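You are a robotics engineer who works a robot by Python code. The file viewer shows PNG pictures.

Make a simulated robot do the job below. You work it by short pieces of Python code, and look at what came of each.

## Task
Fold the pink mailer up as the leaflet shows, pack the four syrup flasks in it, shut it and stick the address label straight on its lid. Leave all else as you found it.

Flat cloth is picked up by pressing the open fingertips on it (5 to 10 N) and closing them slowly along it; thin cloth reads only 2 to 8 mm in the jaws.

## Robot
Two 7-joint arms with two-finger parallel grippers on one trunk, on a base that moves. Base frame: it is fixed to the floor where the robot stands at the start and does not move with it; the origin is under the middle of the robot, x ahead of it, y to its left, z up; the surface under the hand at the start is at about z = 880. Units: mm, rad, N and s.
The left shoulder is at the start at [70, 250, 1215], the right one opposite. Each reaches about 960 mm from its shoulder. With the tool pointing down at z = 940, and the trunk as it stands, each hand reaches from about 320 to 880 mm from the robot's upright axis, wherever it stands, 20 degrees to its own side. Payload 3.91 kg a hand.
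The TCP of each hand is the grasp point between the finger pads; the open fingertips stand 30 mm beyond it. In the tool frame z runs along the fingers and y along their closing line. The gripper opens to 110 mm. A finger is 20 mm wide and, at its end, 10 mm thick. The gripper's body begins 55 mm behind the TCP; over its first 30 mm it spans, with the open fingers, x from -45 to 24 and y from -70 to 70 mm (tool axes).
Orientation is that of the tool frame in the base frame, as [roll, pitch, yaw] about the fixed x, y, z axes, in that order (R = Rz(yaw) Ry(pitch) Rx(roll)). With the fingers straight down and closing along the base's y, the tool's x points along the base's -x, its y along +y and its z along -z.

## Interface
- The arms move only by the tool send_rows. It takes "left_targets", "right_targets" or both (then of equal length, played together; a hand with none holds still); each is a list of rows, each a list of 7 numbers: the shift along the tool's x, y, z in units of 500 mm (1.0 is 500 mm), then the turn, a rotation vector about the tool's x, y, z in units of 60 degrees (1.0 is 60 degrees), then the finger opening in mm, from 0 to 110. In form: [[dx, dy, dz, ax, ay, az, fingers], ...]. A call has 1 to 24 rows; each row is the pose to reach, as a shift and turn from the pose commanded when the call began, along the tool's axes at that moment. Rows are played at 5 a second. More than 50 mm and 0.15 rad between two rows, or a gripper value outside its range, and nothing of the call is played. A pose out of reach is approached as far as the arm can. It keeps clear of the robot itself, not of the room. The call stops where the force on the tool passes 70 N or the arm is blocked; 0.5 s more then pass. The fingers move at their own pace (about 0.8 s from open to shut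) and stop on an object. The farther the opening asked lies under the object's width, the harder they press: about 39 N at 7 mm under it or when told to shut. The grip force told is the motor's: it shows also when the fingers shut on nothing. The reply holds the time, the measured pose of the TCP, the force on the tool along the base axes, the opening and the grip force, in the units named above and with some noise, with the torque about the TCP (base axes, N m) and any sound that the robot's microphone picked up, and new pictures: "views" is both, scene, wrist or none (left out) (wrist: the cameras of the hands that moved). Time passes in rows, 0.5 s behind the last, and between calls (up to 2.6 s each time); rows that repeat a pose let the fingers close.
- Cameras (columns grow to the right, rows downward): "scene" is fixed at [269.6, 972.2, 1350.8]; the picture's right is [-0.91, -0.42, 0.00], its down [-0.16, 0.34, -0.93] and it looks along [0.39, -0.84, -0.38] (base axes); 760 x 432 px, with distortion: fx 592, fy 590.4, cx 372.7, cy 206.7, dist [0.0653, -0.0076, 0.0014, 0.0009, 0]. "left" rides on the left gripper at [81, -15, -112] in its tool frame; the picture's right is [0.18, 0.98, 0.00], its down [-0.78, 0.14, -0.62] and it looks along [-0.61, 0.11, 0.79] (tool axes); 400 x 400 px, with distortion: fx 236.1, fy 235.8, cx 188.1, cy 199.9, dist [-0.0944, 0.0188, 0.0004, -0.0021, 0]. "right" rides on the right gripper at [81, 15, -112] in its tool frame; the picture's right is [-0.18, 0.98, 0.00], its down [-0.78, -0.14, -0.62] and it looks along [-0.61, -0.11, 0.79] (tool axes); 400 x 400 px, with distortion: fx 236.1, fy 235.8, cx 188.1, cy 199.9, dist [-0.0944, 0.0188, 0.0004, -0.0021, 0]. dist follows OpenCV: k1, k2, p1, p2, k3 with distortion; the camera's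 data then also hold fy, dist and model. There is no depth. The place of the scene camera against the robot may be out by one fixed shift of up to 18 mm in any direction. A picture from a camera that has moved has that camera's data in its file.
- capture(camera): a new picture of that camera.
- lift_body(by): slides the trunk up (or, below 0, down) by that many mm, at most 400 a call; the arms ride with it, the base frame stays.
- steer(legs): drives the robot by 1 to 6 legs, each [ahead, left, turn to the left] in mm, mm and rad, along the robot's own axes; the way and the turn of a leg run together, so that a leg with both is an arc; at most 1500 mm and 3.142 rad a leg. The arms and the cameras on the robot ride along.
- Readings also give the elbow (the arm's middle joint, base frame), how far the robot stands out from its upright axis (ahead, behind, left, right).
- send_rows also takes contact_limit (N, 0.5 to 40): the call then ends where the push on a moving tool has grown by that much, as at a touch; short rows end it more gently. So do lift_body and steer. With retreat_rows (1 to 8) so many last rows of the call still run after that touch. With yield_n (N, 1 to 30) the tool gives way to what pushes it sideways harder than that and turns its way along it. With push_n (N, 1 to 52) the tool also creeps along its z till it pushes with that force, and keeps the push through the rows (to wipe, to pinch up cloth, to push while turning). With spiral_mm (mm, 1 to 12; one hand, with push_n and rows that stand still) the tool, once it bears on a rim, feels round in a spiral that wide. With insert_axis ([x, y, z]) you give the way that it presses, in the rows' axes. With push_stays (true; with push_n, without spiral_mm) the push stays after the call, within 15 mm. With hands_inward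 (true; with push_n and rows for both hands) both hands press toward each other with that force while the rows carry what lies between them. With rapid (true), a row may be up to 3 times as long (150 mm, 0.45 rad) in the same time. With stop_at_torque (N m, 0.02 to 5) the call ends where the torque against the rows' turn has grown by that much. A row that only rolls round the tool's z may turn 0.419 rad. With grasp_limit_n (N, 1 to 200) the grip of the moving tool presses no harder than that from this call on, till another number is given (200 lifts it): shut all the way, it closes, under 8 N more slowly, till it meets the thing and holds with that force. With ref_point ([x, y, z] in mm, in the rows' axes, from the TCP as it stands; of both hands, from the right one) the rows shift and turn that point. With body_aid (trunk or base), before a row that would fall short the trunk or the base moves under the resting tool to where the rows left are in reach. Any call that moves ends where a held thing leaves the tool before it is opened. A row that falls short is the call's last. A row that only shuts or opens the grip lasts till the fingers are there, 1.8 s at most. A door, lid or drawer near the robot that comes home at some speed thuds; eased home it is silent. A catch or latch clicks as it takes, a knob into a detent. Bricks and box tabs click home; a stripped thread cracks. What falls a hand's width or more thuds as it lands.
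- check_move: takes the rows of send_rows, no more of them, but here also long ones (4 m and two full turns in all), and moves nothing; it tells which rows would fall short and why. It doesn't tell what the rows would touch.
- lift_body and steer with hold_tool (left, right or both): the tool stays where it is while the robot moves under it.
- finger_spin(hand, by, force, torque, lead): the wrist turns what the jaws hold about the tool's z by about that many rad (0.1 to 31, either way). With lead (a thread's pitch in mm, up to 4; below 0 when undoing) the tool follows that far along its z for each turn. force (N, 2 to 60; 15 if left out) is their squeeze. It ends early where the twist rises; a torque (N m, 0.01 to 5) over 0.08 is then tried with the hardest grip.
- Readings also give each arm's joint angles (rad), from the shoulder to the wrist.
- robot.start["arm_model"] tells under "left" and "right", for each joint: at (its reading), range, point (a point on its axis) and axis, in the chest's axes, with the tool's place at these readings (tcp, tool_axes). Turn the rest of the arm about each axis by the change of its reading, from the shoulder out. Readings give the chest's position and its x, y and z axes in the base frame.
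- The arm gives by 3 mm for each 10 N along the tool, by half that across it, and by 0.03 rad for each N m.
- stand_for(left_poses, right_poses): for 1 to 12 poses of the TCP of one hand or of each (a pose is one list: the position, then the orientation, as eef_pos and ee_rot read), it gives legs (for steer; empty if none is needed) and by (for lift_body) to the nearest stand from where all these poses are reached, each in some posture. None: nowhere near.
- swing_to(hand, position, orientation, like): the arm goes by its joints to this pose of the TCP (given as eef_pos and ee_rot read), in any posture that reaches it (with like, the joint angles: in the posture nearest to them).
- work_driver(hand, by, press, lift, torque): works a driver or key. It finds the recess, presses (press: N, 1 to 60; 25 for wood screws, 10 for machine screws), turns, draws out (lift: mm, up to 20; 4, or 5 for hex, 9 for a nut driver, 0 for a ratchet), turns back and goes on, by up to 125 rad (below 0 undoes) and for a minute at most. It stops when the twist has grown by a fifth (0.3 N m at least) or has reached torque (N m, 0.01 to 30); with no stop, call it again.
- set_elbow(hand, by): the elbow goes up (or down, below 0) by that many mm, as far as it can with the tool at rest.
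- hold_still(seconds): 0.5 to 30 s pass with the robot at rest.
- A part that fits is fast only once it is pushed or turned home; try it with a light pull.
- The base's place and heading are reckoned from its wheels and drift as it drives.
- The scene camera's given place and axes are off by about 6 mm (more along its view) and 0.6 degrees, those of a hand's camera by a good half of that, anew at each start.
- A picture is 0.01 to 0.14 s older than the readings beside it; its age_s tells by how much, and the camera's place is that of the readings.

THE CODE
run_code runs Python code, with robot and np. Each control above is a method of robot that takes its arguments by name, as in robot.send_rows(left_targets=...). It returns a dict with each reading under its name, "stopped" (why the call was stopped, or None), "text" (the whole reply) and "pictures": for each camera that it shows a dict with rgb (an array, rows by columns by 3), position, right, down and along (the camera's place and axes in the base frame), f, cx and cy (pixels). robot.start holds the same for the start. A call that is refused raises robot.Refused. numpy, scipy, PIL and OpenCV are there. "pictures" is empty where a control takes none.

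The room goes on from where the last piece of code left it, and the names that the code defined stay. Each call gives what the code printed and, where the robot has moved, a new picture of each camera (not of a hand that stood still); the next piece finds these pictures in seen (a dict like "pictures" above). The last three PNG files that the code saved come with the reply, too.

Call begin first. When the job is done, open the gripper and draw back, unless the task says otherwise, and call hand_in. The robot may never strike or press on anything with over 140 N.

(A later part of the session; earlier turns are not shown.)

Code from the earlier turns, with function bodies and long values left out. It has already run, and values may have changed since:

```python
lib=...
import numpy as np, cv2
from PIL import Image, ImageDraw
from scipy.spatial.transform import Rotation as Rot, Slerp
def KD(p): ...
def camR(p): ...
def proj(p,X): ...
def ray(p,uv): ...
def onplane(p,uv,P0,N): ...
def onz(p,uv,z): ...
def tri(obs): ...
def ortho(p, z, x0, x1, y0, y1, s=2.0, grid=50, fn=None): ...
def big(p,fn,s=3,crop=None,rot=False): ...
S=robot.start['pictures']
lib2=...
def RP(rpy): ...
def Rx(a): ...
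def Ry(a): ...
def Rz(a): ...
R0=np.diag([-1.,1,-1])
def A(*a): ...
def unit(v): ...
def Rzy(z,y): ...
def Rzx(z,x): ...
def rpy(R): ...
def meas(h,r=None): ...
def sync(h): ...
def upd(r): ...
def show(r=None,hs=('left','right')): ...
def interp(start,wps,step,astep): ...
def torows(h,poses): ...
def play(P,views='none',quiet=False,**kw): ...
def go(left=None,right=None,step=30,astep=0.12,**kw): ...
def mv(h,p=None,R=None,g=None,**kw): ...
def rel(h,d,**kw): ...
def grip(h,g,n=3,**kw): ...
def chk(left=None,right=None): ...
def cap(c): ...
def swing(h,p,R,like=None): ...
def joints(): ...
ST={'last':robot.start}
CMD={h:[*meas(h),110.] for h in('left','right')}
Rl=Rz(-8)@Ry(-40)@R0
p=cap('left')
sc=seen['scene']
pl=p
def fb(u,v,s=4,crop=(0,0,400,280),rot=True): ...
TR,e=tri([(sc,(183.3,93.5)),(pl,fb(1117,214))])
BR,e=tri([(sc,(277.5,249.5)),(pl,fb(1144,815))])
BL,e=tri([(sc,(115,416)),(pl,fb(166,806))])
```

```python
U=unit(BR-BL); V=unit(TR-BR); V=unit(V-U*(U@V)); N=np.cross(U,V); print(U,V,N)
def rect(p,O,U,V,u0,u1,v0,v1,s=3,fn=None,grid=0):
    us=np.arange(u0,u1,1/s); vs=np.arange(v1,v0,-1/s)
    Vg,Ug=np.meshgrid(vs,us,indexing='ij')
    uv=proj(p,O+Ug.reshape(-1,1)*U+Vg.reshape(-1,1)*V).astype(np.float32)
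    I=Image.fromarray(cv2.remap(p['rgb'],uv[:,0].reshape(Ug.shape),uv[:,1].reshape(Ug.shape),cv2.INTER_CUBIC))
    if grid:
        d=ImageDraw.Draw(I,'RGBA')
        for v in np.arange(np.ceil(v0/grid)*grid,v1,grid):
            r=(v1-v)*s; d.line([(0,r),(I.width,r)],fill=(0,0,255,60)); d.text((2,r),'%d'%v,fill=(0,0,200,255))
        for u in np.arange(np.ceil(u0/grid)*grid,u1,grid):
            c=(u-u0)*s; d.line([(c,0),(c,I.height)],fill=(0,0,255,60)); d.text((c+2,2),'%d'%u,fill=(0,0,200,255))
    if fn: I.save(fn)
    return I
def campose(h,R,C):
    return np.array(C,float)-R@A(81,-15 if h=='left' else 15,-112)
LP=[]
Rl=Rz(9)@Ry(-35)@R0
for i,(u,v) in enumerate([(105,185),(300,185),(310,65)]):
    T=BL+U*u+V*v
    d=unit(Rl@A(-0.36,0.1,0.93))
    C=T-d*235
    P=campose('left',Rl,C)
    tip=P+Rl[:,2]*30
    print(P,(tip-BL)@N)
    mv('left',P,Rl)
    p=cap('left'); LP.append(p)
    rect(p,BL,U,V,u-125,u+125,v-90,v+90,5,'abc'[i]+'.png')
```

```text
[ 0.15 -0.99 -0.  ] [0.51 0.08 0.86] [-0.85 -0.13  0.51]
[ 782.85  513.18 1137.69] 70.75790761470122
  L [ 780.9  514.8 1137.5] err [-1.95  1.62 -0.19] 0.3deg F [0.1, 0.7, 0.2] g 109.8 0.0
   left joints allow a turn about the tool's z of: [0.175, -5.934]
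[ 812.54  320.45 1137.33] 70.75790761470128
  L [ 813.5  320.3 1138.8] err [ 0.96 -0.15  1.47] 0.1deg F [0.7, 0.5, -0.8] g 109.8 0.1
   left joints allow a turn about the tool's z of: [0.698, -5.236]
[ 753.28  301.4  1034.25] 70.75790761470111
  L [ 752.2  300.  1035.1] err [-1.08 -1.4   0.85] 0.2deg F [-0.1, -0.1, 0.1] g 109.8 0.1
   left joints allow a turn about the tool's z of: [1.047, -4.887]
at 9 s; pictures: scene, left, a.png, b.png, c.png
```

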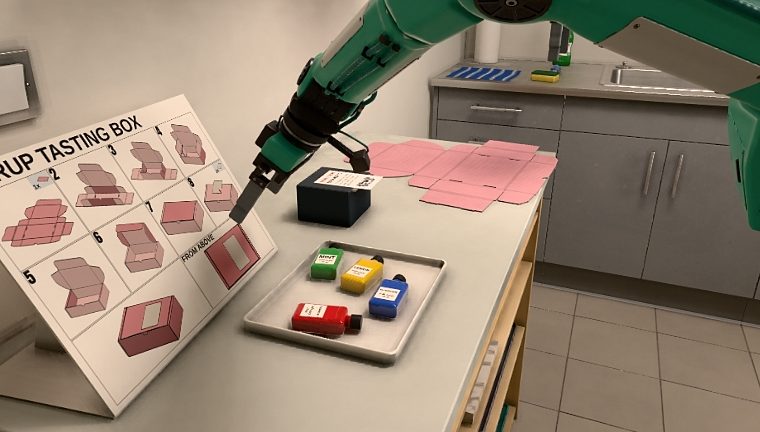

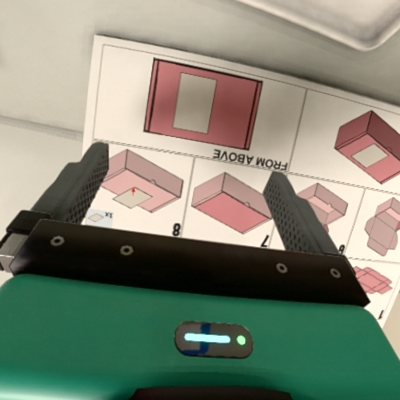

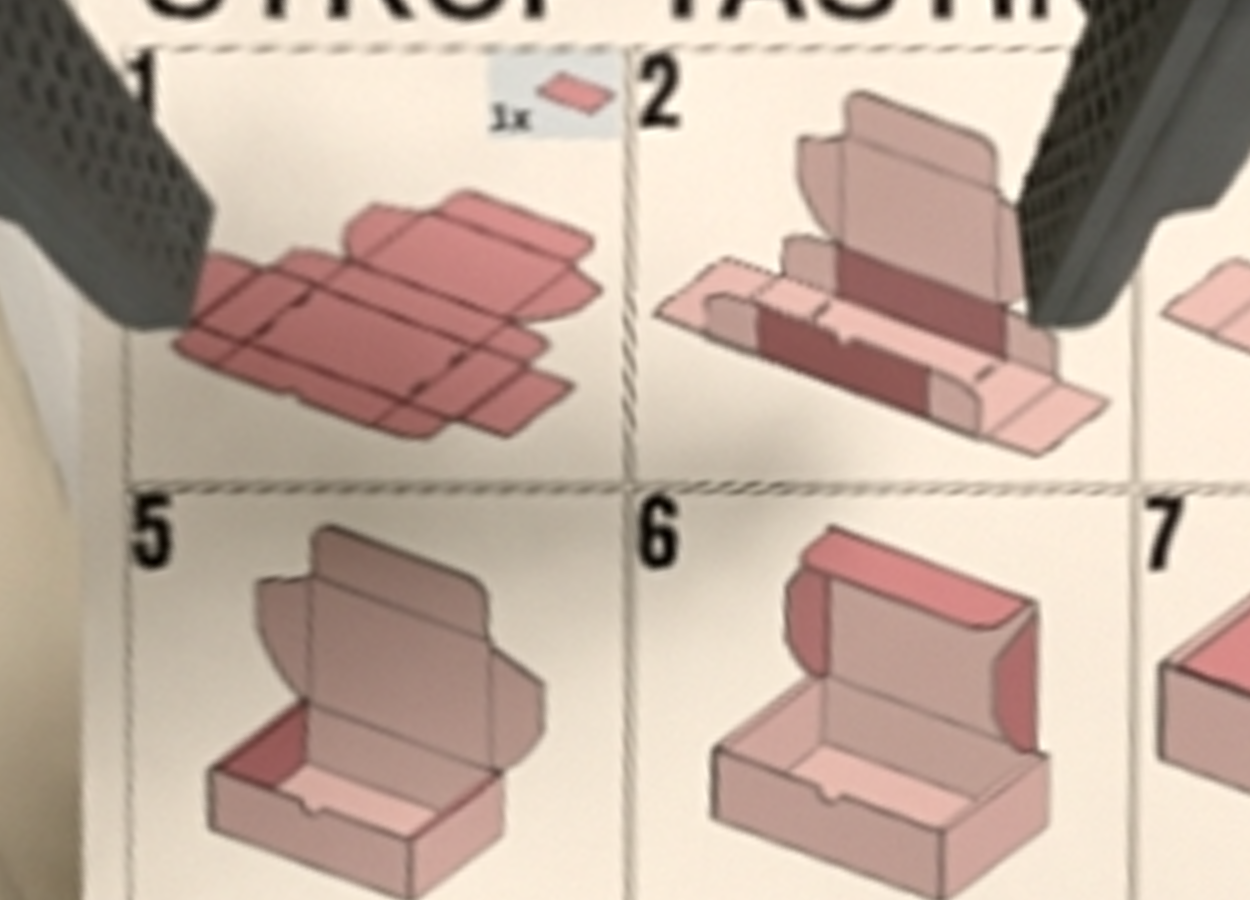

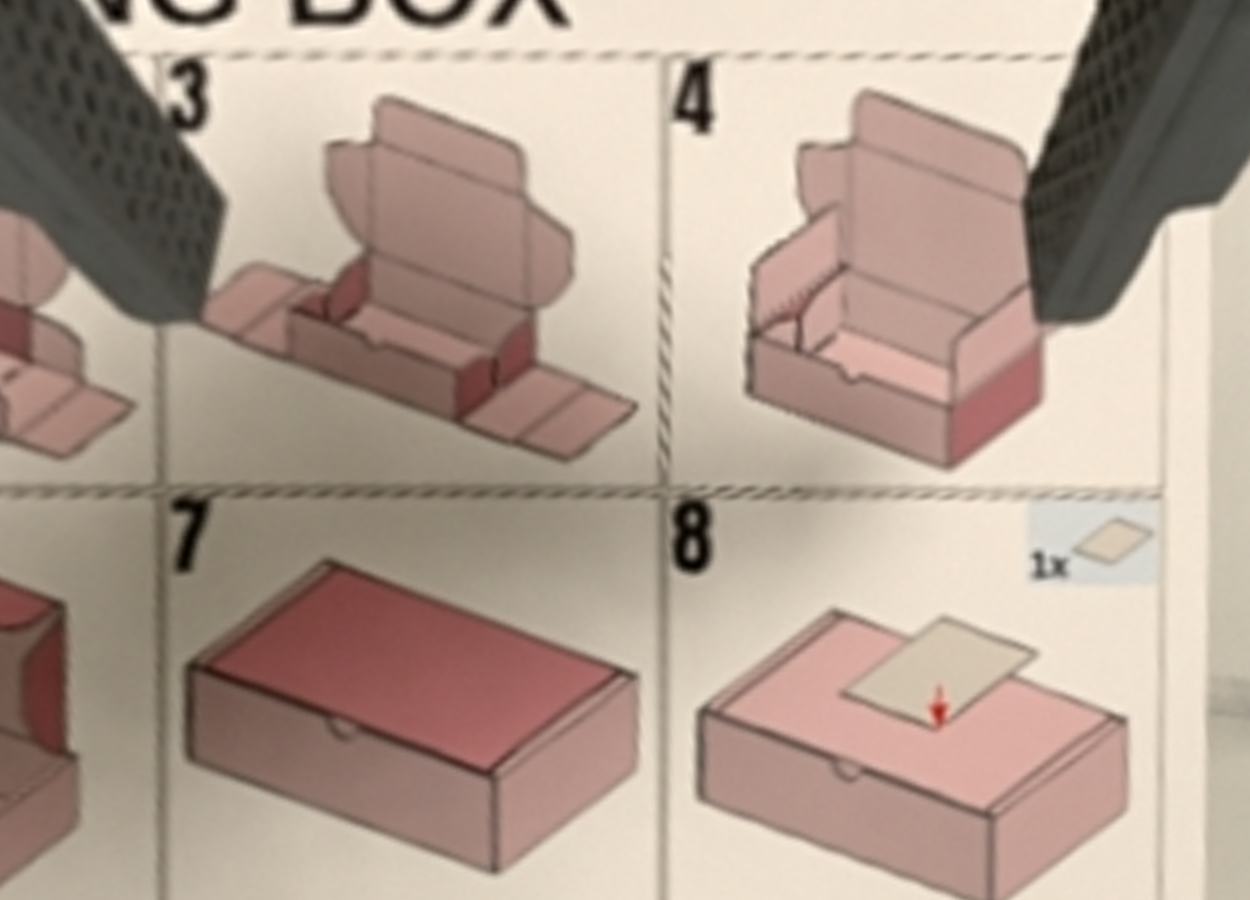

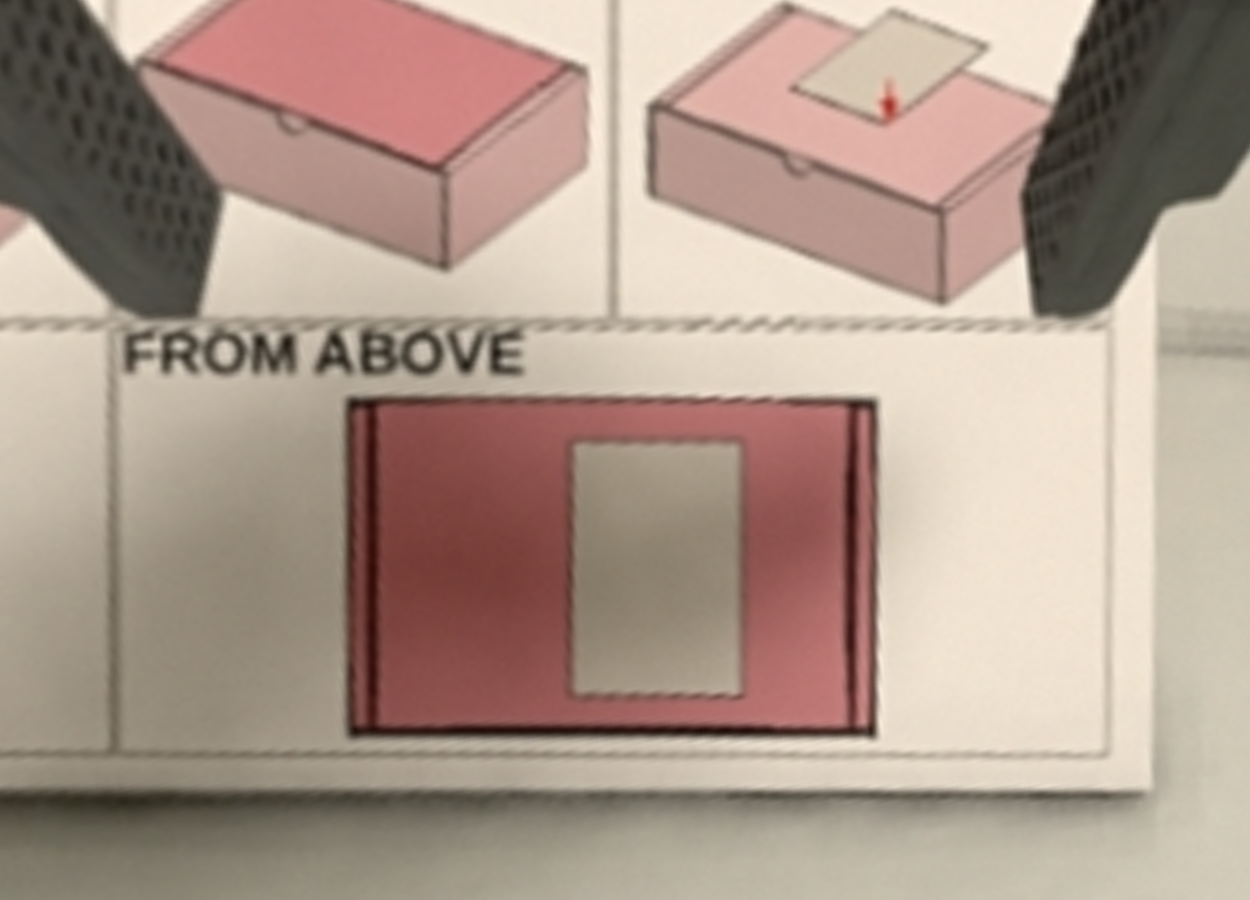

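```python
go(left=[((680,300,1100),Rl),((620,200,1130),Rz(-15)@Ry(-5)@R0),((640,20,1090),Rz(-10)@Ry(0)@R0)])
P_lab1=cap('left'); big(P_lab1,'a.png',4,rot=True,crop=(0,0,400,280))
go(left=[((570,280,1090),R0)],right=[((560,-380,1150),R0)])
P_fl1=cap('left'); big(P_fl1,'b.png',4,rot=True,crop=(0,0,400,280))
P_b1=cap('right'); ortho(P_b1,880,400,1000,-700,-80,s=2,fn='c.png')
```

```text
L [ 624.   155.6 1121.8] err [-16.  135.6  31.8] 5.5deg F [-0.3, -0.4, -0.5] g 109.8 0.1
   left hand out of reach, approached as far as the arm can: row 12 (row 12: joint 1, 2 at its end (1 is at the shoulder); short by 7.0 mm and 0.0 rad) | left joints allow a turn about the tool's z of: [0.524, -5.411]
  L [ 566.7  283.7 1091.4] err [-3.3  3.7  1.4] 0.4deg F [-0.5, 0.5, -0.7] g 109.8 0.0
  R [ 558.9 -381.4 1150.3] err [-1.1 -1.4  0.3] 0.0deg F [0.0, 0.1, -0.1] g 110.1 0.0
   left joints allow a turn about the tool's z of: [0.698, -5.411] | right joints allow a turn about the tool's z of: [5.76, -0.349]
at 14 s; pictures: scene, right, left, a.png, b.png, c.png
```

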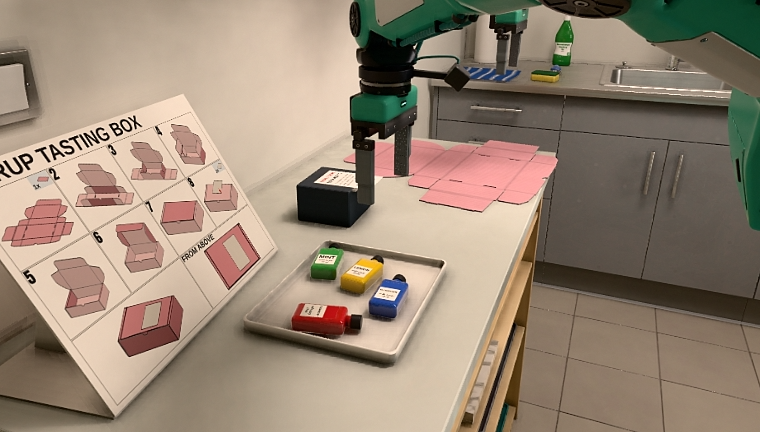

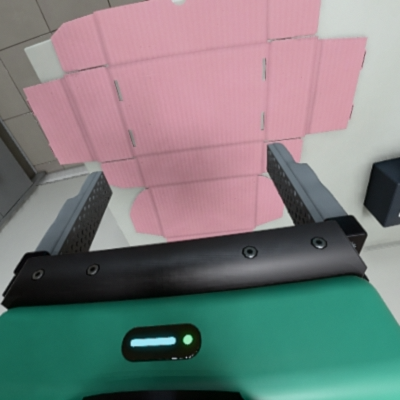

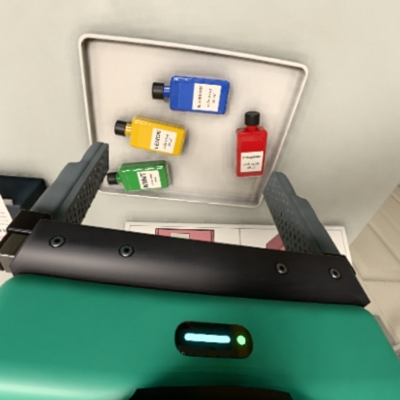

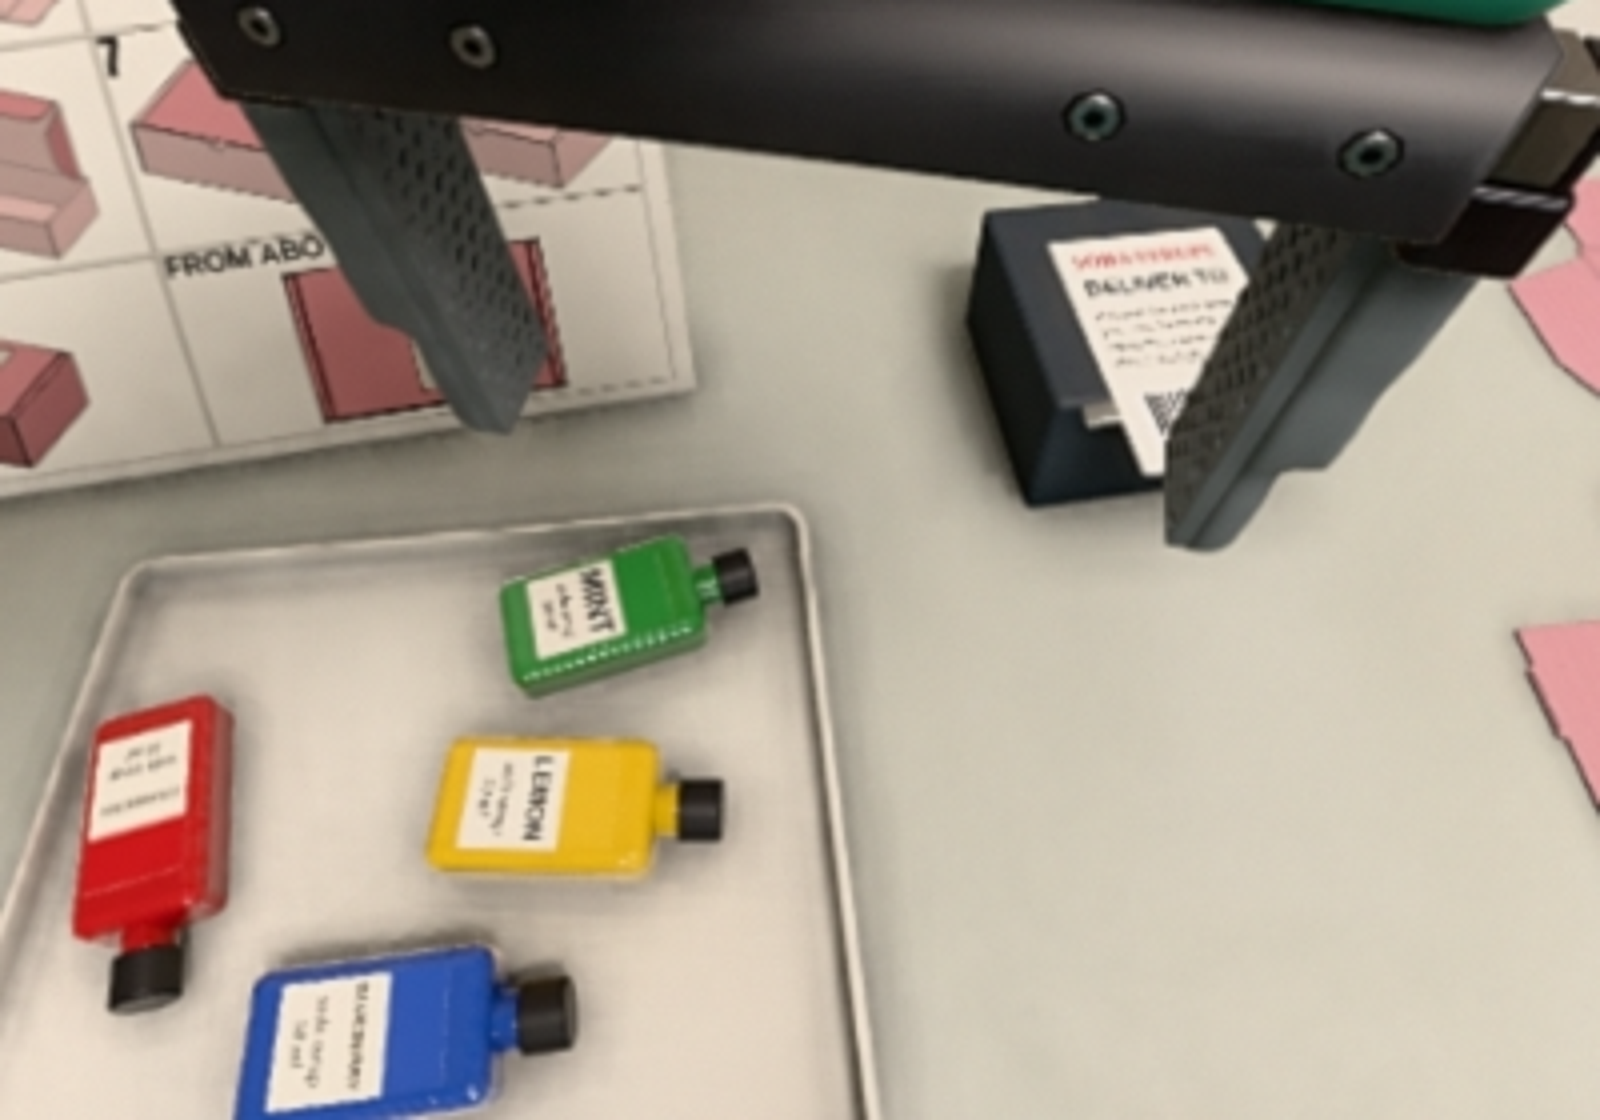

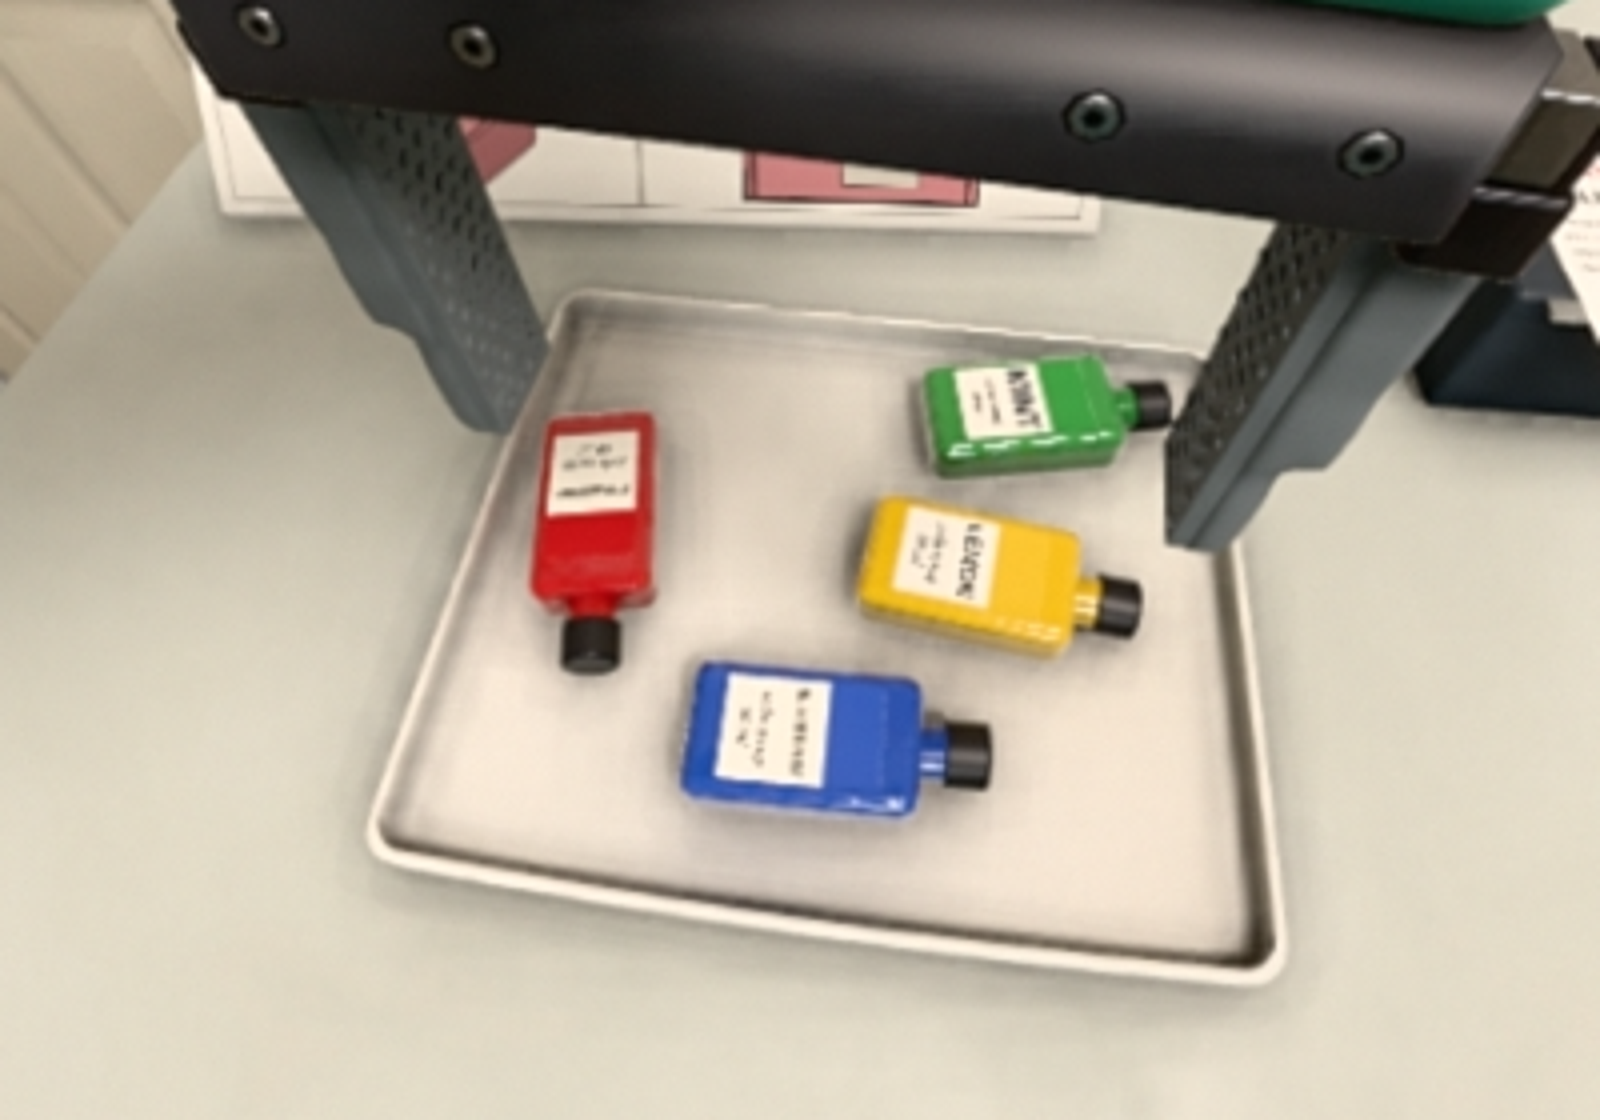

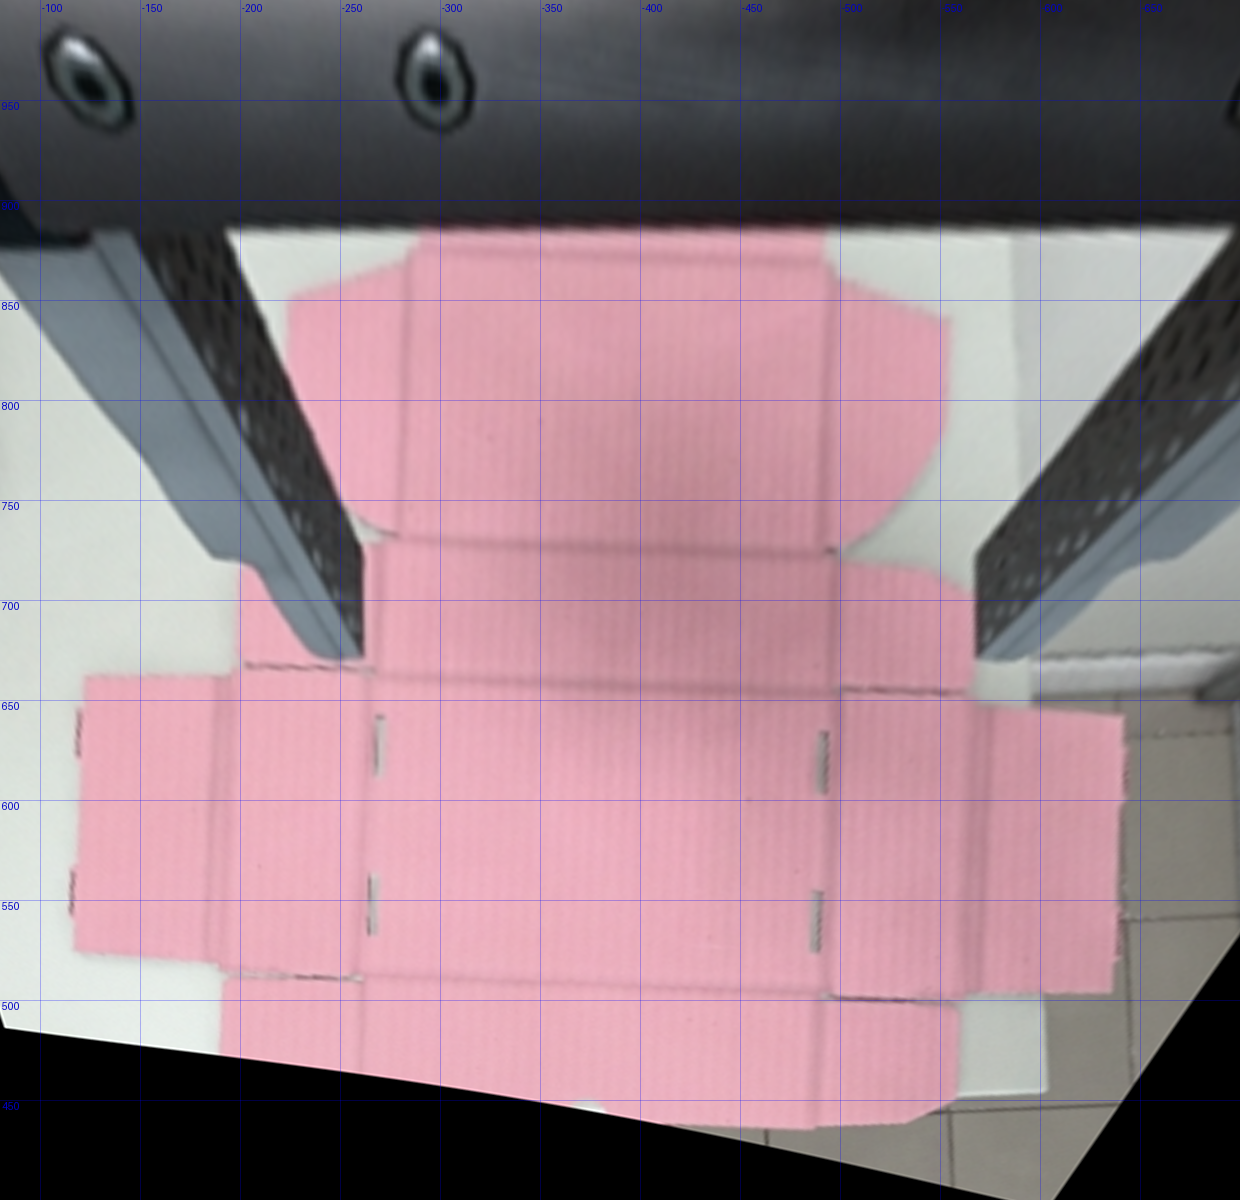

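```python
lib3=r'''
from scipy.optimize import least_squares
AM={h:{k:np.array(v,float) for k,v in robot.start['arm_model'][h].items()} for h in('left','right')}
def rod(a,t):
    K=np.array([[0,-a[2],a[1]],[a[2],0,-a[0]],[-a[1],a[0],0]]); return np.eye(3)+np.sin(t)*K+(1-np.cos(t))*K@K
for h in AM: AM[h]['axis']/=np.linalg.norm(AM[h]['axis'],axis=1,keepdims=True)
def chest(r=None):
    r=r or ST['last']; return np.array(r['chest position'],float),np.array(r['chest axes'],float).T
def fk(h,q,ch=None):
    m=AM[h]; c,Rc=ch or chest(); R=Rc.copy(); t=c.copy(); pts=[];axs=[]
    for i in range(7):
        pts.append(R@m['point'][i]+t); axs.append(R@m['axis'][i])
        Ri=rod(m['axis'][i],q[i]-m['at'][i]); t=t+R@(m['point'][i]-Ri@m['point'][i]); R=R@Ri
    return R@m['tcp']+t,R@m['tool_axes'].T,np.array(pts),np.array(axs)
def ik(h,p,R,q0,ch=None,it=60,margin=0.03):
    lo,hi=AM[h]['range'].T; q=np.clip(np.array(q0,float),lo+margin,hi-margin)
    for k in range(it):
        P,Rr,pts,axs=fk(h,q,ch)
        e=np.r_[(p-P)/300,Rot.from_matrix(R@Rr.T).as_rotvec()]
        if np.linalg.norm(e)<5e-4: break
        J=np.r_[np.cross(axs,P-pts).T/300,axs.T]
        free=np.ones(7,bool)
        for _ in range(3):
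            Jf=J*free; dq=Jf.T@np.linalg.solve(Jf@Jf.T+1e-3*np.eye(6),e)
            b=((q+dq<lo+margin)&(q<=lo+margin+1e-6))|((q+dq>hi-margin)&(q>=hi-margin-1e-6))
            if not (b&free).any(): break
            free&=~b
        s=np.abs(dq).max()
        q=np.clip(q+dq*min(1,0.4/max(s,1e-9)),lo+margin,hi-margin)
    return q,np.linalg.norm(e)
def marg(h,q):
    lo,hi=AM[h]['range'].T; return np.minimum(q-lo,hi-q).min()
def iks(h,p,R,ch=None,n=40,seed=0):
    rs=np.random.RandomState(seed); lo,hi=AM[h]['range'].T; out=[]
    for i in range(n):
        q,e=ik(h,np.array(p,float),R,lo+(hi-lo)*rs.rand(7),ch)
        if e<2e-3: out.append((marg(h,q),q,fk(h,q,ch)[2][3]))
    out.sort(key=lambda a:-a[0]); return out
def curq(h): return np.array(ST['last'][h+'_joint angles'],float)
'''
open('lib3.py','w').write(lib3); exec(lib3)
for h in('left','right'):
    P,R,pts,_=fk(h,curq(h)); print(P,meas(h)[0],np.degrees(Rot.from_matrix(R@meas(h)[1].T).magnitude()))
    print(np.linalg.norm(pts[3]-pts[1]),np.linalg.norm(pts[5]-pts[3]),np.linalg.norm(P-pts[5]))
for x in(500,600,700):
  for y in(100,0,-100):
    o=iks('left',(x,y,912),R0,n=30)
    print(x,y,len(o))
    for m,q,e in o[:2]+[a for a in o if a[1][1]>1.57][:1]: print('    ',round(m,2),q,e)
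```

```text
[ 564.49  282.5  1092.94] [ 566.7  283.7 1091.4] 0.3435560204932147
400.4784650513697 370.593845067269 190.0020797903758
[ 555.53 -380.83 1151.53] [ 558.9 -381.4 1150.3] 0.07366861743030444
400.50901457657915 370.52315845111025 190.0020461523731
500 100 8
     0.57 [ 1.58  0.56 -1.89  1.94  1.46 -1.27  1.4 ] [ 420.84  444.59 1213.13]
     0.47 [ 1.74  0.49 -2.09  1.94 -1.58  1.1  -1.73] [ 428.18  423.09 1268.46]
500 0 8
     0.7 [ 1.55  0.31 -1.84  1.8   1.48 -1.31  1.51] [ 457.2   354.57 1200.93]
     0.61 [ 1.64  0.28 -1.95  1.8  -1.59  1.2  -1.63] [ 459.9   343.33 1235.26]
500 -100 8
     0.47 [ 1.54  0.07 -1.83  1.6   1.53 -1.31  1.55] [ 471.03  256.57 1198.68]
     0.46 [ 1.55  0.06 -1.84  1.6  -1.6   1.3  -1.6 ] [ 471.16  255.64 1201.65]
600 100 9
     0.64 [ 1.61  0.46 -1.92  1.62  1.59 -1.23  1.15] [ 437.79  410.28 1223.53]
     0.57 [ 1.66  0.44 -2.    1.62 -1.5   1.18 -2.  ] [ 439.86  403.56 1241.59]
600 0 8
     0.64 [ 1.58  0.24 -1.88  1.48 -1.53  1.26 -1.91] [ 464.09  326.19 1213.3 ]
     0.64 [ 1.58  0.24 -1.89  1.48  1.61 -1.26  1.23] [ 464.17  325.78 1214.95]
600 -100 14
     0.42 [ 1.51  0.02 -1.79  1.27 -1.57  1.34 -1.88] [ 470.11  236.7  1185.78]
     0.42 [ 1.51  0.02 -1.79  1.27 -1.56  1.34 -1.88] [ 470.16  236.5  1186.66]
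700 100 10
     0.67 [ 1.57  0.32 -1.9   1.21  1.69 -1.27  0.87] [ 456.57  357.77 1210.09]
     0.66 [ 1.58  0.32 -1.91  1.21 -1.44  1.26 -2.27] [ 456.81  356.97 1212.04]
700 0 14
     0.52 [ 1.52  0.12 -1.82  1.05 -1.49  1.32 -2.21] [ 469.75  276.46 1190.51]
     0.51 [ 1.55  0.11 -1.88  1.05  1.71 -1.29  0.93] [ 470.51  273.44 1201.82]
700 -100 14
     0.27 [ 1.43 -0.13 -1.66  0.77 -1.62  1.42 -2.23] [ 460.61  177.07 1158.62]
     0.26 [ 1.47 -0.14 -1.75  0.77 -1.53  1.38 -2.23] [ 461.92  175.39 1171.01]
at 14 s; pictures: none, as the robot has not moved
```

```python
print(onz(seen['scene'],[(650,303),(540,280),(750,327)],0))
go(left=[((480,330,1150),R0)],right=[((480,-330,1150),R0)])
r=upd(robot.steer(legs=[[-60,-425,0],[0,0,0.033]])); print(r['text'])
sync('left');sync('right')
```

```text
[[  126.5  -1531.84     0.  ]
 [  580.31 -1533.75     0.  ]
 [ -225.78 -1506.4      0.  ]]
  L [ 477.6  330.7 1151. ] err [-2.4  0.7  1. ] 0.4deg F [-0.2, 0.0, 0.2] g 109.8 0.1
  R [ 478.8 -330.6 1149.1] err [-1.2 -0.6 -0.9] 0.0deg F [0.8, -0.2, -1.0] g 110.1 0.0
   left joints allow a turn about the tool's z of: [0.698, -5.585] | right joints allow a turn about the tool's z of: [5.585, -0.698]
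time_s: 19.0
left_eef_pos: [401.3, -89.8, 1150.6]
left_ee_rot: [-3.14, 0.0, -3.098]
left_ft_force: [0.1, 0.1, -0.2]
left_moment: [0.0, -0.02, 0.0]
left_grip_width: 109.8
left_finger_force: 0.0
left_joint angles: [-0.723, 2.061, 0.911, 2.066, -1.196, 1.503, -2.29]
left_elbow: [129.7, 165.8, 1357.6]
right_eef_pos: [430.8, -750.9, 1150.9]
right_ee_rot: [-3.141, -0.002, -3.102]
right_ft_force: [0.5, 0.4, -0.2]
right_moment: [0.01, 0.01, 0.02]
right_grip_width: 110.1
right_finger_force: 0.0
right_joint angles: [-0.433, 2.264, 0.49, 2.058, -1.026, 1.258, -2.423]
right_elbow: [155.8, -982.8, 1449.0]
trunk travel left (down, up): [-651.0, 289.0]
robot x, y, heading: [-63.8, -437.6, 0.042]
stands out: [534.0, 290.0, 678.0, 640.0]
chest position: [-57.3, -439.5, 1215.3]
chest axes: [[0.9992, 0.0397, -0.0029], [-0.0397, 0.9992, 0.0007], [0.0029, -0.0006, 1.0]]
at 19 s; pictures: scene, right, left
```

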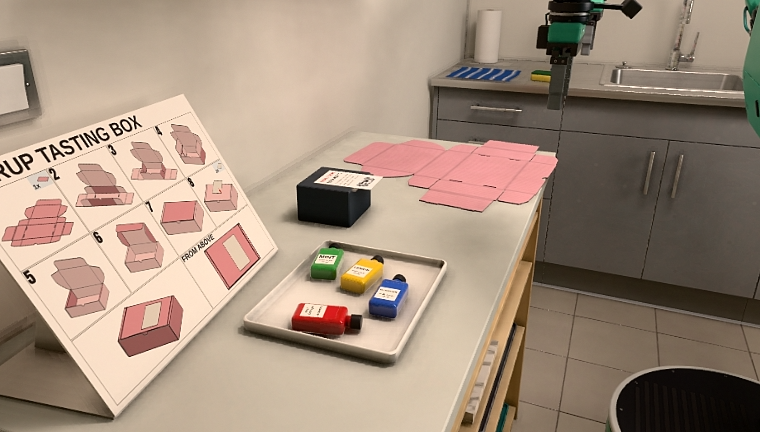

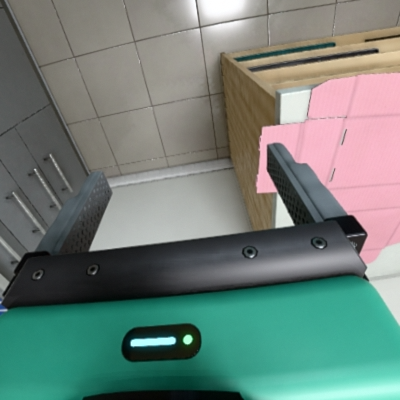

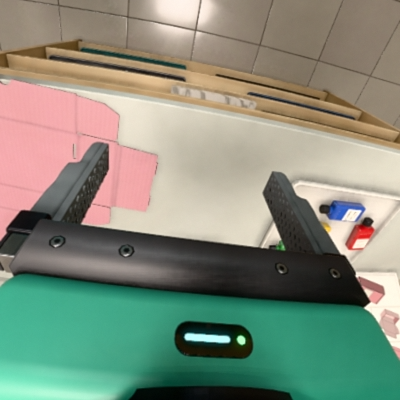

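```python
TY=2.3
RT=Rz(TY)
for h,p in(('left',(480,-170,1150)),('right',(480,-680,1150))):
    o=iks(h,p,RT@R0,n=50)
    for m,q,e in o[:6]: print(h,round(m,2),q,e)
for h,p in(('left',(560,-430,912)),('right',(560,-430,912))):
    o=iks(h,p,RT@R0,n=50)
    for m,q,e in o[:4]: print(h,round(m,2),q,e)
```

```text
left 0.46 [ 2.07  0.85 -1.89  1.85 -1.24  1.54 -2.19] [ 236.86  109.52 1343.41]
left 0.27 [ 2.36  0.73 -2.3   1.85 -1.05  1.31 -2.3 ] [ 216.8    76.5  1425.29]
left 0.22 [ 1.71  0.87 -1.42  1.85 -1.41  1.79 -2.13] [ 258.97  115.56 1257.17]
left 0.22 [-0.9   2.35  1.02  1.85  2.   -1.42  0.9 ] [ 225.6    95.12 1388.47]
left 0.22 [-0.9   2.35  1.02  1.85  2.   -1.42  0.9 ] [ 225.51   95.07 1388.65]
left 0.21 [ 1.7   0.87 -1.41  1.85 -1.41  1.79 -2.13] [ 259.44  115.4  1255.33]
right 0.47 [ 2.11  0.9  -1.92  1.91 -1.24  1.54 -2.19] [ 261.53 -979.16 1344.11]
right 0.27 [ 2.38  0.79 -2.29  1.91 -1.08  1.33 -2.28] [ 241.02 -952.22 1418.05]
right 0.26 [-0.85  2.3   0.97  1.92  2.   -1.41  0.9 ] [ 248.25 -964.51 1391.93]
right 0.26 [-0.9   2.28  1.04  1.92  1.97 -1.45  0.91] [ 251.99 -969.63 1378.42]
right 0.25 [ 1.78  0.93 -1.5   1.91 -1.37  1.75 -2.13] [ 281.88 -984.96 1269.37]
right 0.21 [ 1.71  0.92 -1.42  1.91 -1.4   1.79 -2.12] [ 285.84 -983.74 1254.72]
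left 0.59 [ 1.56  0.19 -1.85  1.37 -1.53  1.29 -1.96] [ 393.92 -115.15 1204.75]
left 0.58 [ 1.58  0.18 -1.89  1.38  1.65 -1.26  1.18] [ 394.54 -117.74 1213.72]
left 0.52 [ 1.37  0.22 -1.57  1.37 -1.76  1.49 -1.97] [ 384.13 -105.74 1136.44]
left 0.33 [ 1.19  0.19 -1.3   1.38  1.16 -1.67  1.11] [ 366.79 -115.12 1071.72]
right 0.65 [ 1.58  0.25 -1.88  1.43 -1.52  1.27 -1.98] [ 415.02 -752.62 1212.21]
right 0.65 [ 1.59  0.25 -1.9   1.43  1.63 -1.26  1.16] [ 415.16 -751.83 1215.16]
right 0.47 [ 1.32  0.28 -1.5   1.43 -1.81  1.54 -2.  ] [ 400.91 -764.13 1118.83]
right 0.32 [ 1.17  0.26 -1.28  1.43  1.16 -1.69  1.09] [ 385.88 -755.34 1067.6 ]
at 19 s; pictures: none, as the robot has not moved
```

```python
tg={'left':A(450,-60,1150),'right':A(450,-780,1150)}
qs={}
for h in tg:
    q,e=ik(h,tg[h],RT@R0,[2.1,0.9,-1.9,1.9,1.9,-1.5,0.95]); qs[h]=q; print(h,q,e)
    for t in np.linspace(0,1,6):
        P,R,pts,_=fk(h,curq(h)*(1-t)+q*t); print('   ',P,pts[3],pts[5])
```

```text
left [ 2.14  1.1  -1.95  1.89  1.85 -1.62  0.75] 7.288134920058433e-07
    [ 399.31  -90.33 1152.41] [ 129.45  163.47 1359.53] [ 398.98  -90.3  1342.42]
    [ 423.39 -101.95 1237.08] [  22.37  194.27 1335.54] [ 356.19   34.12 1351.4 ]
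    [ 490.82  -10.28 1327.4 ] [ -13.12  210.77 1258.24] [ 336.4    99.06 1310.08]
    [ 561.13   58.3  1268.5 ] [  33.22  211.6  1200.87] [ 372.52   80.92 1272.52]
    [ 566.04  -14.58 1159.27] [ 114.45  196.57 1219.25] [ 425.81    6.9  1285.66]
    [ 450.  -60. 1150.] [ 157.85  166.85 1316.45] [ 449.86  -60.1  1340.  ]
right [ 2.17  1.15 -1.95  1.98  1.85 -1.64  0.79] 1.3913651311739384e-06
    [ 427.84 -751.66 1151.9 ] [ 158.41 -983.43 1446.13] [ 428.08 -751.69 1341.9 ]
    [ 464.42 -769.97 1247.42] [   38.5  -1042.93  1397.68] [ 376.2  -895.24 1359.78]
    [ 520.47 -877.32 1318.14] [   -0.95 -1077.99  1298.72] [ 350.9  -962.96 1314.66]
    [ 570.44 -927.97 1245.43] [   45.87 -1086.42  1222.71] [ 383.04 -941.5  1273.66]
    [ 561.22 -838.43 1149.47] [  131.89 -1071.26  1224.44] [ 431.09 -861.57 1285.97]
    [ 450. -780. 1150.] [  186.48 -1038.77  1309.18] [ 449.86 -779.99 1340.  ]
at 19 s; pictures: none, as the robot has not moved
```

```python
for h in tg: swing(h,tg[h],RT@R0,like=qs[h])
joints()
mv('right',(540,-450,1060),RT@R0)
joints()
P1=cap('right')
mv('right',(740,-450,1060),RT@R0)
P2=cap('right')
ortho(P1,882,400,800,-680,-150,s=2.5,fn='a.png');ortho(P2,882,620,1000,-680,-150,s=2.5,fn='b.png')
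```

```text
L [ 449.2  -58.9 1149. ] err [-0.8  1.1 -1. ] 0.2deg F [0.2, -0.3, 0.1] g 109.8 0.1
  R [ 449.8 -781.3 1150.6] err [-0.2 -1.3  0.6] 0.1deg F [0.0, -0.6, 0.1] g 110.1 0.0
left [2.084, 1.11, -1.866, 1.899, 1.834, -1.658, 0.768] elbow [159.8, 172.2, 1307.4]
right [2.112, 1.171, -1.868, 1.983, 1.838, -1.67, 0.796] elbow [185.7, -1041.1, 1295.7]
chest [-56.8, -438.3, 1212.7] [-63.8, -437.4, 0.042]
  R [ 541.5 -448.1 1058.6] err [ 1.5  1.9 -1.4] 0.1deg F [0.0, -0.3, -1.1] g 110.1 0.0
   right joints allow a turn about the tool's z of: [2.094, -4.189]
left [2.08, 1.112, -1.868, 1.906, 1.831, -1.653, 0.771] elbow [156.7, 171.5, 1308.4]
right [1.829, 0.344, -1.834, 1.585, 1.812, -1.396, 1.187] elbow [396.4, -790.5, 1306.9]
chest [-55.7, -436.6, 1218.1] [-63.8, -437.4, 0.042]
  R [ 741.5 -450.5 1057.2] err [ 1.5 -0.5 -2.8] 0.2deg F [-0.9, -0.3, -1.2] g 110.1 0.1
   right joints allow a turn about the tool's z of: [2.443, -3.491]
at 40 s; pictures: scene, right, left, a.png, b.png
```

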